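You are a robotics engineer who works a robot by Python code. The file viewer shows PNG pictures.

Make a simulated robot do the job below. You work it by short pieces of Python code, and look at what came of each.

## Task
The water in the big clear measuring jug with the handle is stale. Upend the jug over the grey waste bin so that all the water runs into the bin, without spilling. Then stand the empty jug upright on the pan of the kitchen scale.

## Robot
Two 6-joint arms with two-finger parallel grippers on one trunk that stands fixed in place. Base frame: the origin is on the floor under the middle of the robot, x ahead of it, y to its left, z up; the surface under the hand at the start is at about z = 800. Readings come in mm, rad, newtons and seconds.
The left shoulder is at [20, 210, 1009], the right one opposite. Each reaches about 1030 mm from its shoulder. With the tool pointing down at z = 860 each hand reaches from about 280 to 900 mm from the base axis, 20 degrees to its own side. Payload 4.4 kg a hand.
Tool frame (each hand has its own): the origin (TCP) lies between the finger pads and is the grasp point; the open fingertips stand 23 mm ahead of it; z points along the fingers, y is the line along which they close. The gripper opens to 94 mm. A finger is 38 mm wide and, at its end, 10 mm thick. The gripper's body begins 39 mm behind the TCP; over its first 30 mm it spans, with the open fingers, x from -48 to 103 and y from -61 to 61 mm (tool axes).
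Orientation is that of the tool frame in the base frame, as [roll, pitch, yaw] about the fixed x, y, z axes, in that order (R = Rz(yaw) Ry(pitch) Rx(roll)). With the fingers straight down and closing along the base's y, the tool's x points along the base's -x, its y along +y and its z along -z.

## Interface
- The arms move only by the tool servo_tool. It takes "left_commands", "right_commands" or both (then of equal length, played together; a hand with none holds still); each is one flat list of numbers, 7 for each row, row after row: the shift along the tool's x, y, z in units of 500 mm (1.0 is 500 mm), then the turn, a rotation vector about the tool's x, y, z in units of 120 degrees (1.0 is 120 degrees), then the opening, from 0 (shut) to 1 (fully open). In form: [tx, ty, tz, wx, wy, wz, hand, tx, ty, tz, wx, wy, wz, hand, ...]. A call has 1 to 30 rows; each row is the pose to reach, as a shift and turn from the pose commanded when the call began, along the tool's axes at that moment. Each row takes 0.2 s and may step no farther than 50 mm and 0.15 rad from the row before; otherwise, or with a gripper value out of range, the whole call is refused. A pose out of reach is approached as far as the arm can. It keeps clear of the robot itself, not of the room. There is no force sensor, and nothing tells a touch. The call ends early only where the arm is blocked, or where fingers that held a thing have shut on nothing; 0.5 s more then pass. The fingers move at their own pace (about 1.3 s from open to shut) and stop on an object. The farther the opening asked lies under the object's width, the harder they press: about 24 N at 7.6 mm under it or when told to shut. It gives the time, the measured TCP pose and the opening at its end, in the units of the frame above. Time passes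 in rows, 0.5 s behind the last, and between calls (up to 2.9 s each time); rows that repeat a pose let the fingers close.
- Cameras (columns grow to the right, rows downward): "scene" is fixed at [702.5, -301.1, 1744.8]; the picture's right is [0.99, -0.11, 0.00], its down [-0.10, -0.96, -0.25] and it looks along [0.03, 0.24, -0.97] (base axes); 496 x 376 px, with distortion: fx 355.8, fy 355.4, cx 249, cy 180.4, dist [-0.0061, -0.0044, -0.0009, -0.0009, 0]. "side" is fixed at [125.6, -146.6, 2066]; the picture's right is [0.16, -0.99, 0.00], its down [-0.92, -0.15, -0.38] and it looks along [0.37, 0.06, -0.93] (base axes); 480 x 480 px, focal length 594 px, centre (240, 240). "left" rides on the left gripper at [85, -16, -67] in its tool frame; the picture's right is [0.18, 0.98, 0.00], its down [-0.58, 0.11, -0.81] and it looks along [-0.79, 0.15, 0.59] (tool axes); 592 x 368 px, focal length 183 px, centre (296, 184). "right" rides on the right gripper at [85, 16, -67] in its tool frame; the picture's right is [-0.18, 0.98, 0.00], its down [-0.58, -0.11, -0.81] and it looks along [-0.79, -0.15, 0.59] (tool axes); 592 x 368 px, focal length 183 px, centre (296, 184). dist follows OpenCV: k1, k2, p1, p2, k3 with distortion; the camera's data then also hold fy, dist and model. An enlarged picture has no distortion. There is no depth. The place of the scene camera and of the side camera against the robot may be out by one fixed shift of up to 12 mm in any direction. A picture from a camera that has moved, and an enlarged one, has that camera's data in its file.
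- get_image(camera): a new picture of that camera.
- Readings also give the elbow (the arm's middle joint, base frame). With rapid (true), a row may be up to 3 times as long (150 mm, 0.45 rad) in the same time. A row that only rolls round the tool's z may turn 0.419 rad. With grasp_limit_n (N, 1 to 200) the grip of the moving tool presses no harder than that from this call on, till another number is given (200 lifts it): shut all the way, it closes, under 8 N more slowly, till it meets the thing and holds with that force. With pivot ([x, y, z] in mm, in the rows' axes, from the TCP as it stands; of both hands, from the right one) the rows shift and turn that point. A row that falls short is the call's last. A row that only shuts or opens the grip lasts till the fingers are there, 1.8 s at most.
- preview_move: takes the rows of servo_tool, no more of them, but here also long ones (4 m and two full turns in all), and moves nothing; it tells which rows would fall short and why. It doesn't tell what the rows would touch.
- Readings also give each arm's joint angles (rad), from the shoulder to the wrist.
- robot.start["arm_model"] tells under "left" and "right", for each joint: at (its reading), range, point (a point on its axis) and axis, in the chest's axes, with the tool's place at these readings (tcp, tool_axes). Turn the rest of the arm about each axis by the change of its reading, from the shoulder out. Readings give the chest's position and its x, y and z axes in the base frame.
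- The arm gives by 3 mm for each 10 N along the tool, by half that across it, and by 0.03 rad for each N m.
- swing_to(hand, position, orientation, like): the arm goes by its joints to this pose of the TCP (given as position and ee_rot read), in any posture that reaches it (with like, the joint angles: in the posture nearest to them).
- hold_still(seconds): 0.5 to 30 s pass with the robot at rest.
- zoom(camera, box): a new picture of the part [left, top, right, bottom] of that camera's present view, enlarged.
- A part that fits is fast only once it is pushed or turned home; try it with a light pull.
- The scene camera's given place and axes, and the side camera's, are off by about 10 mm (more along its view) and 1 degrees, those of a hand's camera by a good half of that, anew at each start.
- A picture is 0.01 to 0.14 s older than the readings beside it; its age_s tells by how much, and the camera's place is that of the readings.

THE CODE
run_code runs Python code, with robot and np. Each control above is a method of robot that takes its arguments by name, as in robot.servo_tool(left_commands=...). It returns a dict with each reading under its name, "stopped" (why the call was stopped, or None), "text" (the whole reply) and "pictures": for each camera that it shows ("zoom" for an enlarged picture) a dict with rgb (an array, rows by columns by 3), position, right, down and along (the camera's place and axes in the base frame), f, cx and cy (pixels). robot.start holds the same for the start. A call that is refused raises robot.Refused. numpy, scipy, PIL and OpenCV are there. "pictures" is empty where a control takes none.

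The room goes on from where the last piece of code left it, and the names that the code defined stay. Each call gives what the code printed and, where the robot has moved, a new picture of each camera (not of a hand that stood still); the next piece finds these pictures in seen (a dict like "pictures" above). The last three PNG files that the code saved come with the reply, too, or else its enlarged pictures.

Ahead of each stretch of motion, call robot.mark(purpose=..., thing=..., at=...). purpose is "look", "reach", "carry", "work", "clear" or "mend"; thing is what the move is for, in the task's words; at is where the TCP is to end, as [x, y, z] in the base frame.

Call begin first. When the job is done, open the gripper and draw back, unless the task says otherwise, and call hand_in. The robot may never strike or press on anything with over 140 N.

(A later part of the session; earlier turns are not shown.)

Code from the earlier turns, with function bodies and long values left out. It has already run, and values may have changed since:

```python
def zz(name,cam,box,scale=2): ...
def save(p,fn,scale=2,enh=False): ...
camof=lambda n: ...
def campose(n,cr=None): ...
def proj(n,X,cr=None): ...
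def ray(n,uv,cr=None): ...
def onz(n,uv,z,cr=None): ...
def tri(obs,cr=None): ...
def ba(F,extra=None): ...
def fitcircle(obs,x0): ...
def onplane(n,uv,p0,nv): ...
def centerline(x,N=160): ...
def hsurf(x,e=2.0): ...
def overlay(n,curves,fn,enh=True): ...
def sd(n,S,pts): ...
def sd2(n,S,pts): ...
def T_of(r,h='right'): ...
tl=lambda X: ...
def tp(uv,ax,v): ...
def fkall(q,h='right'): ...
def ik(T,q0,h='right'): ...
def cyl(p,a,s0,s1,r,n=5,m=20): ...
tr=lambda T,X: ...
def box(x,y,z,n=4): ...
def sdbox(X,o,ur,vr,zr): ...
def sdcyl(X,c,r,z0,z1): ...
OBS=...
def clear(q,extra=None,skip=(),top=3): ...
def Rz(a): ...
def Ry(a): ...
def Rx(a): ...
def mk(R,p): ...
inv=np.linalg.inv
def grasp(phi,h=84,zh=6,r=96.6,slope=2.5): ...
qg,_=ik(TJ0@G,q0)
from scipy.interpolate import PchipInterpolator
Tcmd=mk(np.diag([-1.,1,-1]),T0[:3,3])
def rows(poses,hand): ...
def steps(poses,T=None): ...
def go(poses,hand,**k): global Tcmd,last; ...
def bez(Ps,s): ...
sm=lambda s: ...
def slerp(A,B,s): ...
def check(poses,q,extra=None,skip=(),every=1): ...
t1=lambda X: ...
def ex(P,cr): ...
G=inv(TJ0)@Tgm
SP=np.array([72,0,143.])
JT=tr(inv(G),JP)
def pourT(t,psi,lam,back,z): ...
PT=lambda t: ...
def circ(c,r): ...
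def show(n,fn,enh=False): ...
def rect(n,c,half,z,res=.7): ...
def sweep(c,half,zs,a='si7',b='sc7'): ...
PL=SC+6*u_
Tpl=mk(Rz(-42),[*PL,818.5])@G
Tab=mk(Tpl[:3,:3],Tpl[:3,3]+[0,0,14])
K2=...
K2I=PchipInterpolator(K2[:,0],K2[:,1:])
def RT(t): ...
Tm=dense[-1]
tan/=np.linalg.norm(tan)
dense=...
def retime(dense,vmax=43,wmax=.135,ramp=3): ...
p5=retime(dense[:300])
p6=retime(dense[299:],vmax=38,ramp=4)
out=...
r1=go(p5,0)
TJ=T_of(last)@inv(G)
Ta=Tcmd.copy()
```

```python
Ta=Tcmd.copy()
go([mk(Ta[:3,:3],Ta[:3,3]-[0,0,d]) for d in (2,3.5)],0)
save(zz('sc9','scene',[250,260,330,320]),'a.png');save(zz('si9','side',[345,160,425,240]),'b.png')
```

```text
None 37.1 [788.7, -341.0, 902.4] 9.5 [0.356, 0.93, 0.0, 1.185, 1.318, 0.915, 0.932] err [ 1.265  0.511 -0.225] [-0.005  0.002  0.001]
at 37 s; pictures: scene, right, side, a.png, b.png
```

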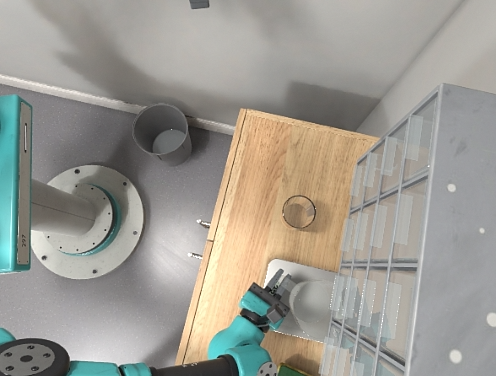

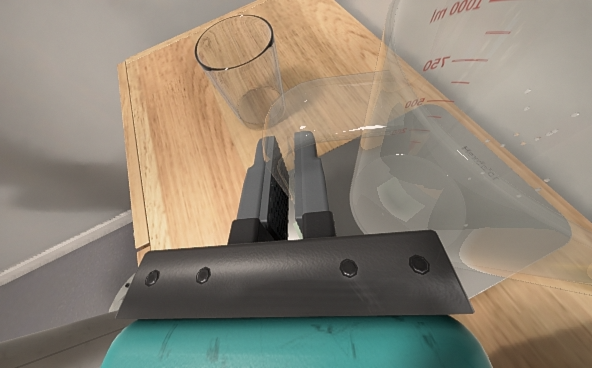

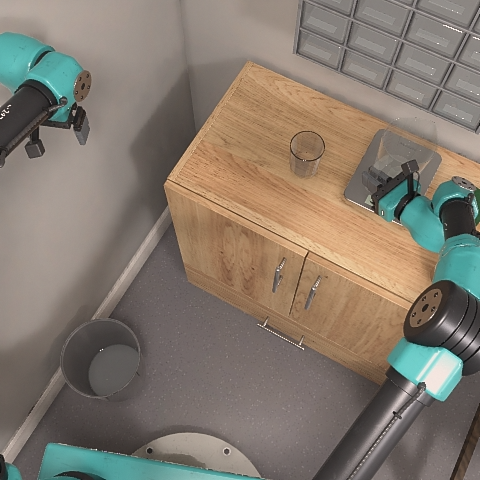

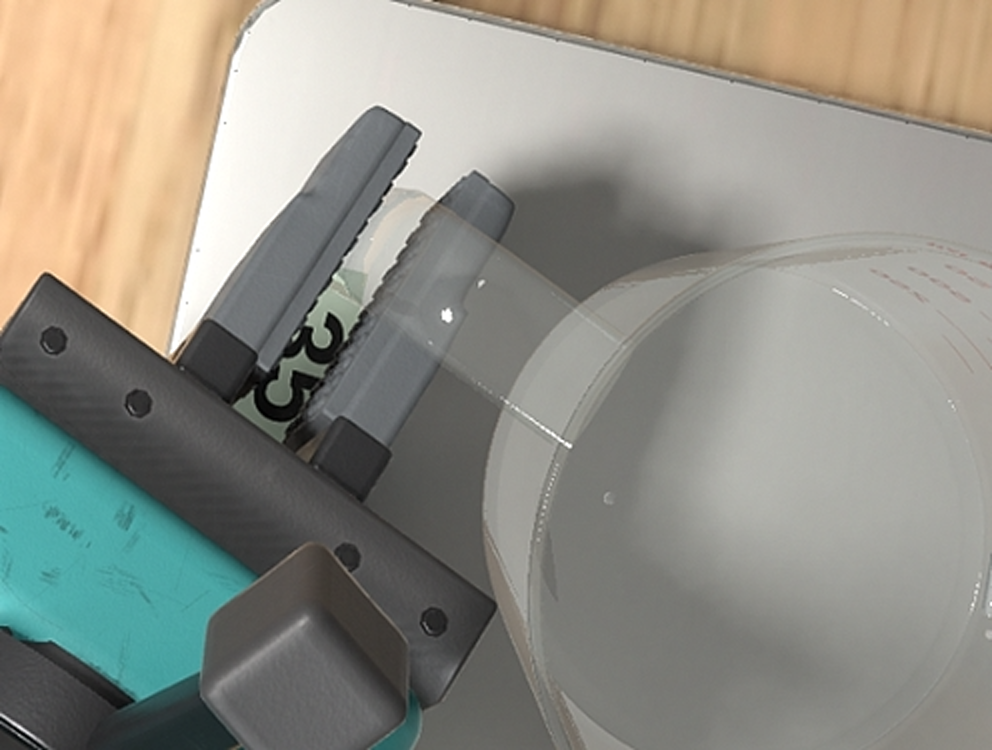

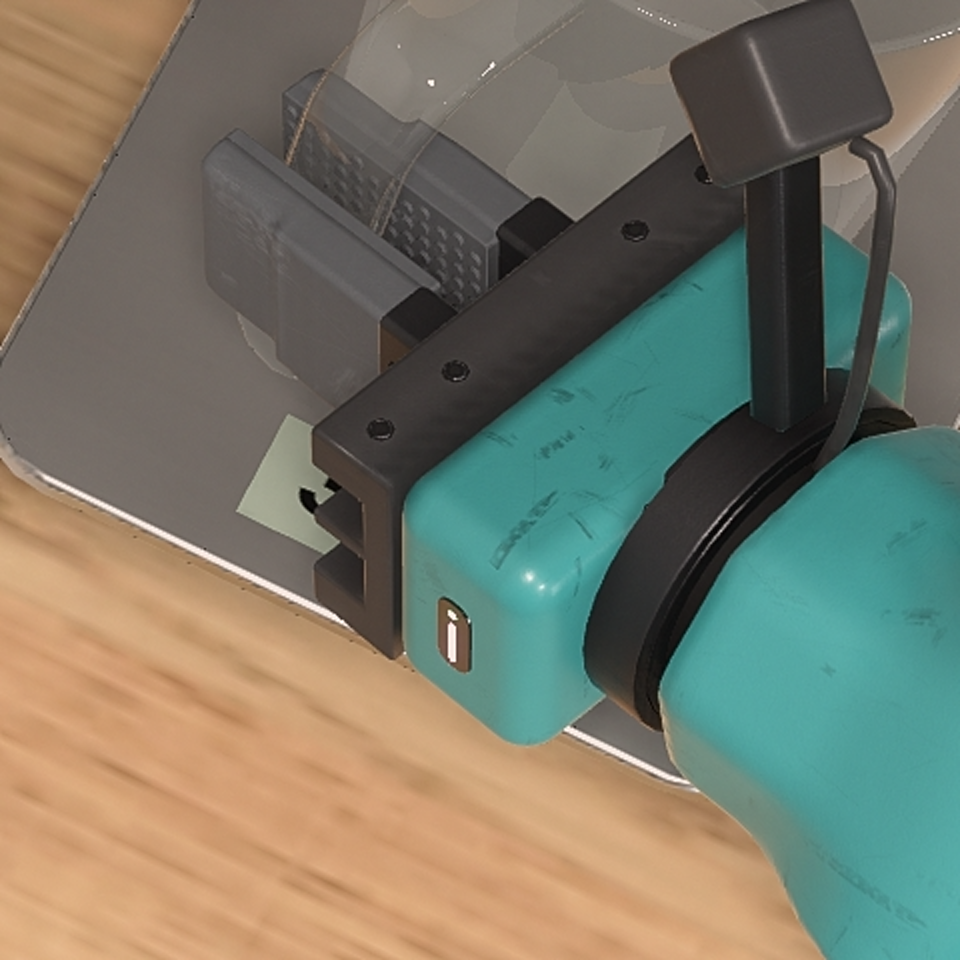

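```python
Ta=Tcmd.copy();p=Ta[:3,3];zt=Ta[:3,2]
out=[mk(Ta[:3,:3],bez([p,p-80*zt,p-100*zt,p-160*zt+[-40,30,45]],sm(s))) for s in np.arange(1,13)/12]
dist=np.array([np.linalg.norm(T[:3,3]-p) for T in out])
hand=np.where(dist>100,1.0,30/94)
robot.mark(purpose='clear',thing='measuring jug',at=out[-1][:3,3].tolist())
go([Ta]+out,np.r_[30/94,hand])
save(zz('si10','side',[285,90,480,300]),'a.png');save(zz('si11','side',[20,280,200,460]),'b.png');save(zz('sc11','scene',[80,80,250,210]),'c.png')
```

```text
None 40.5 [641.9, -423.0, 988.3] 93.6 [0.515, 0.595, 0.0, 1.55, 1.278, 1.037, 0.85] err [ 0.525 -1.485 -0.283] [-0.001  0.002 -0.003]
at 41 s; pictures: scene, right, side, a.png, b.png, c.png
```

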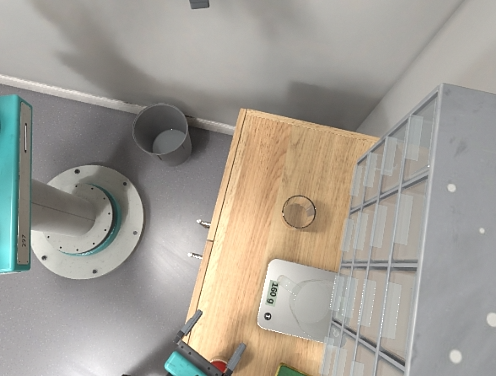

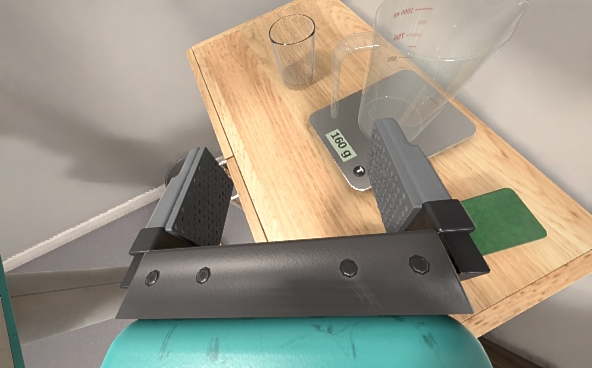

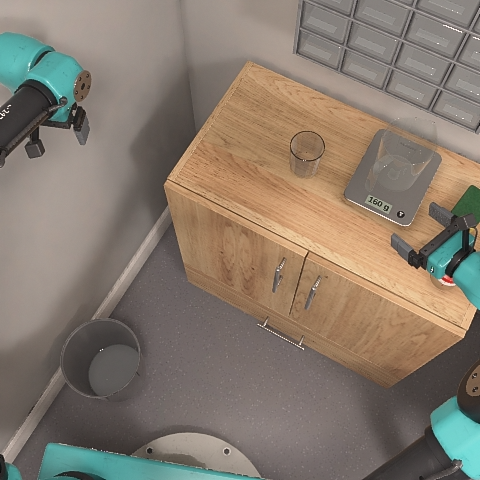

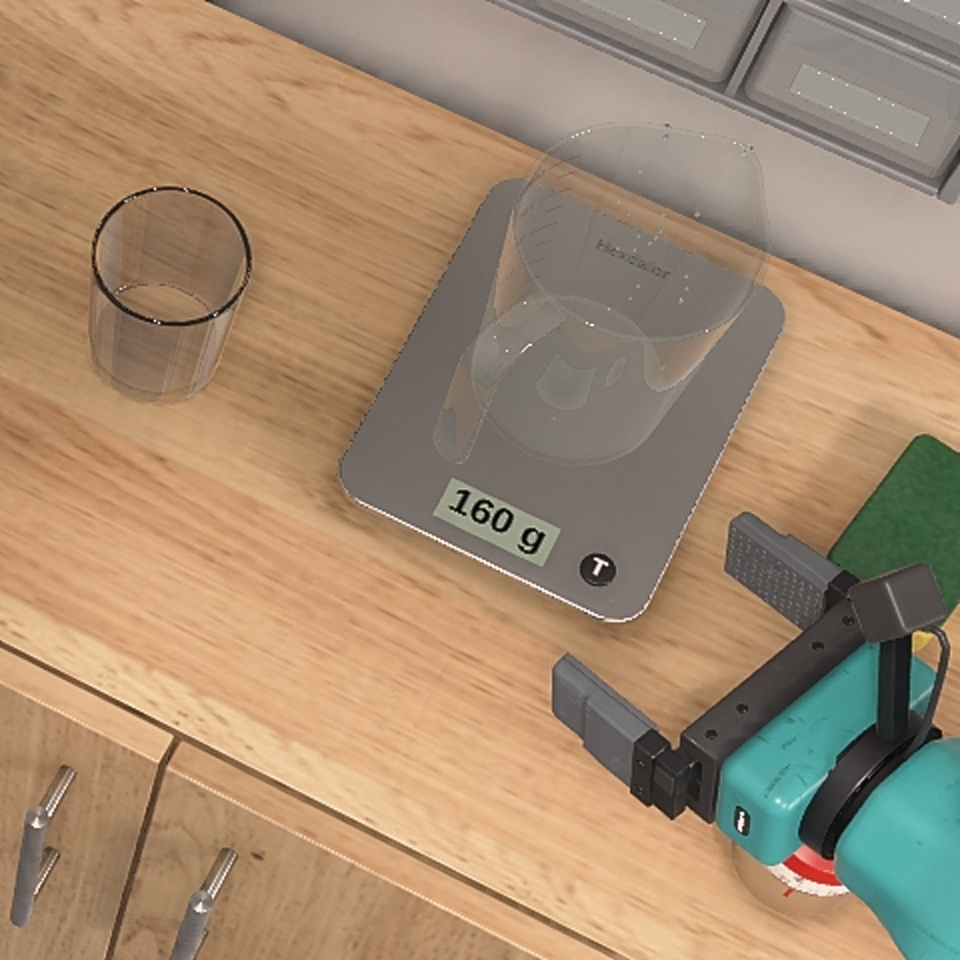

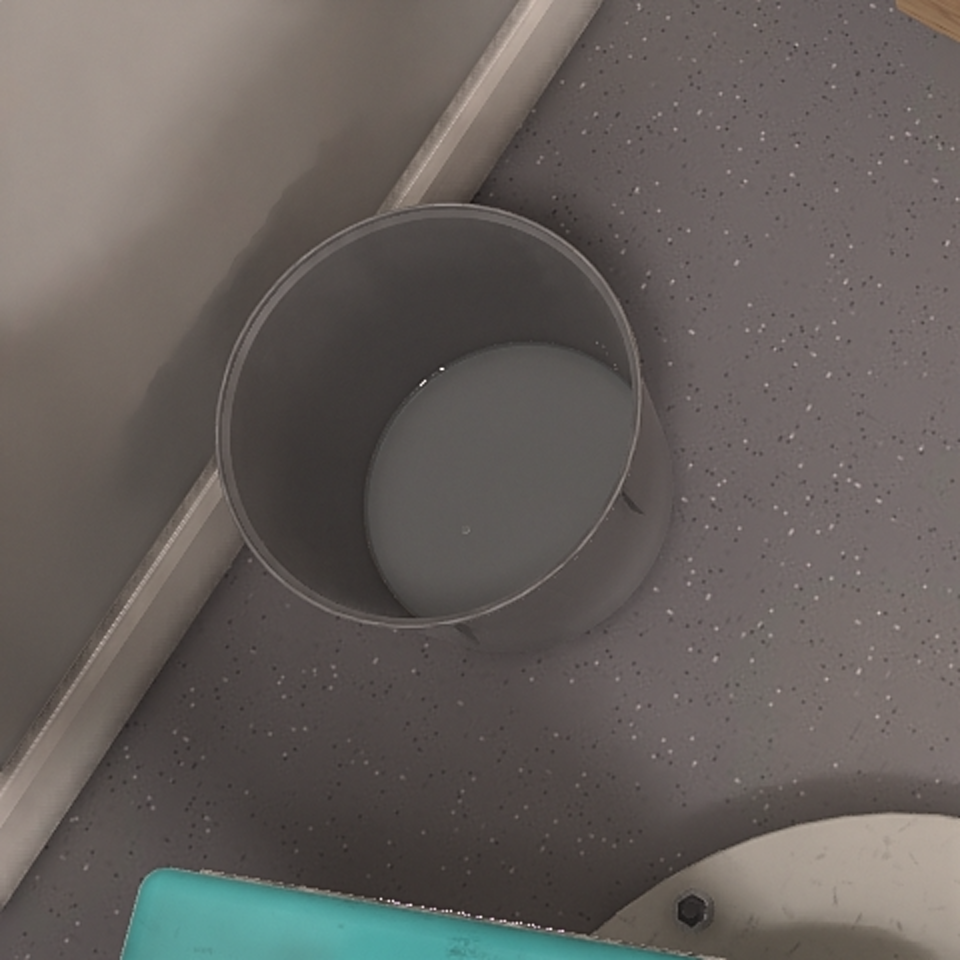

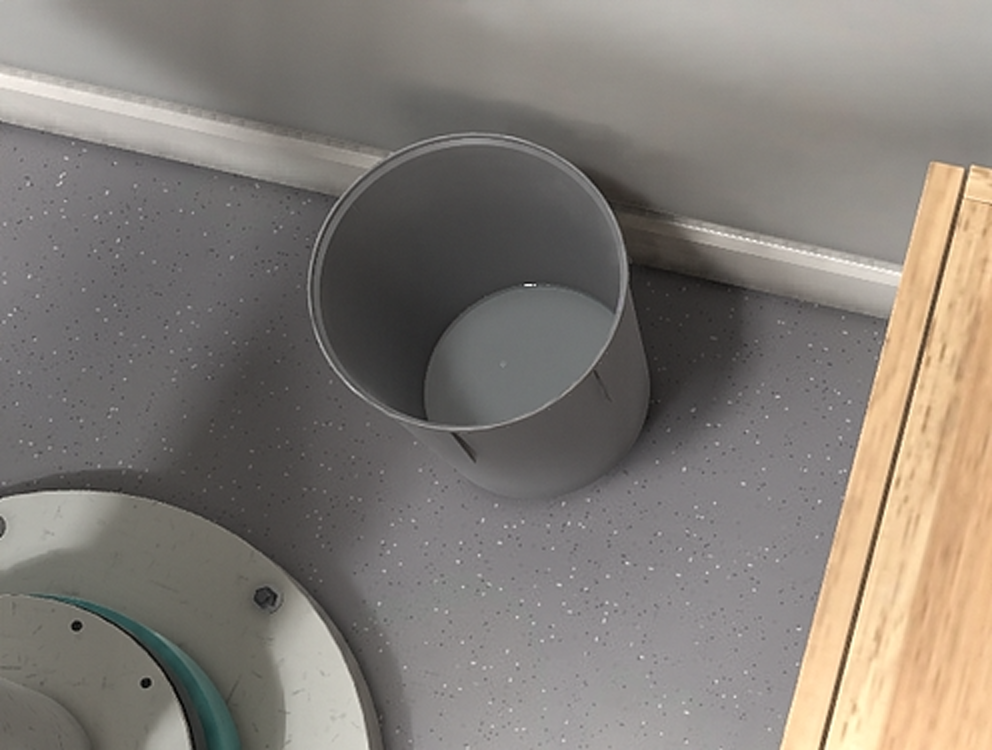

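Request:
hand_in()

```text
Handed in.
```

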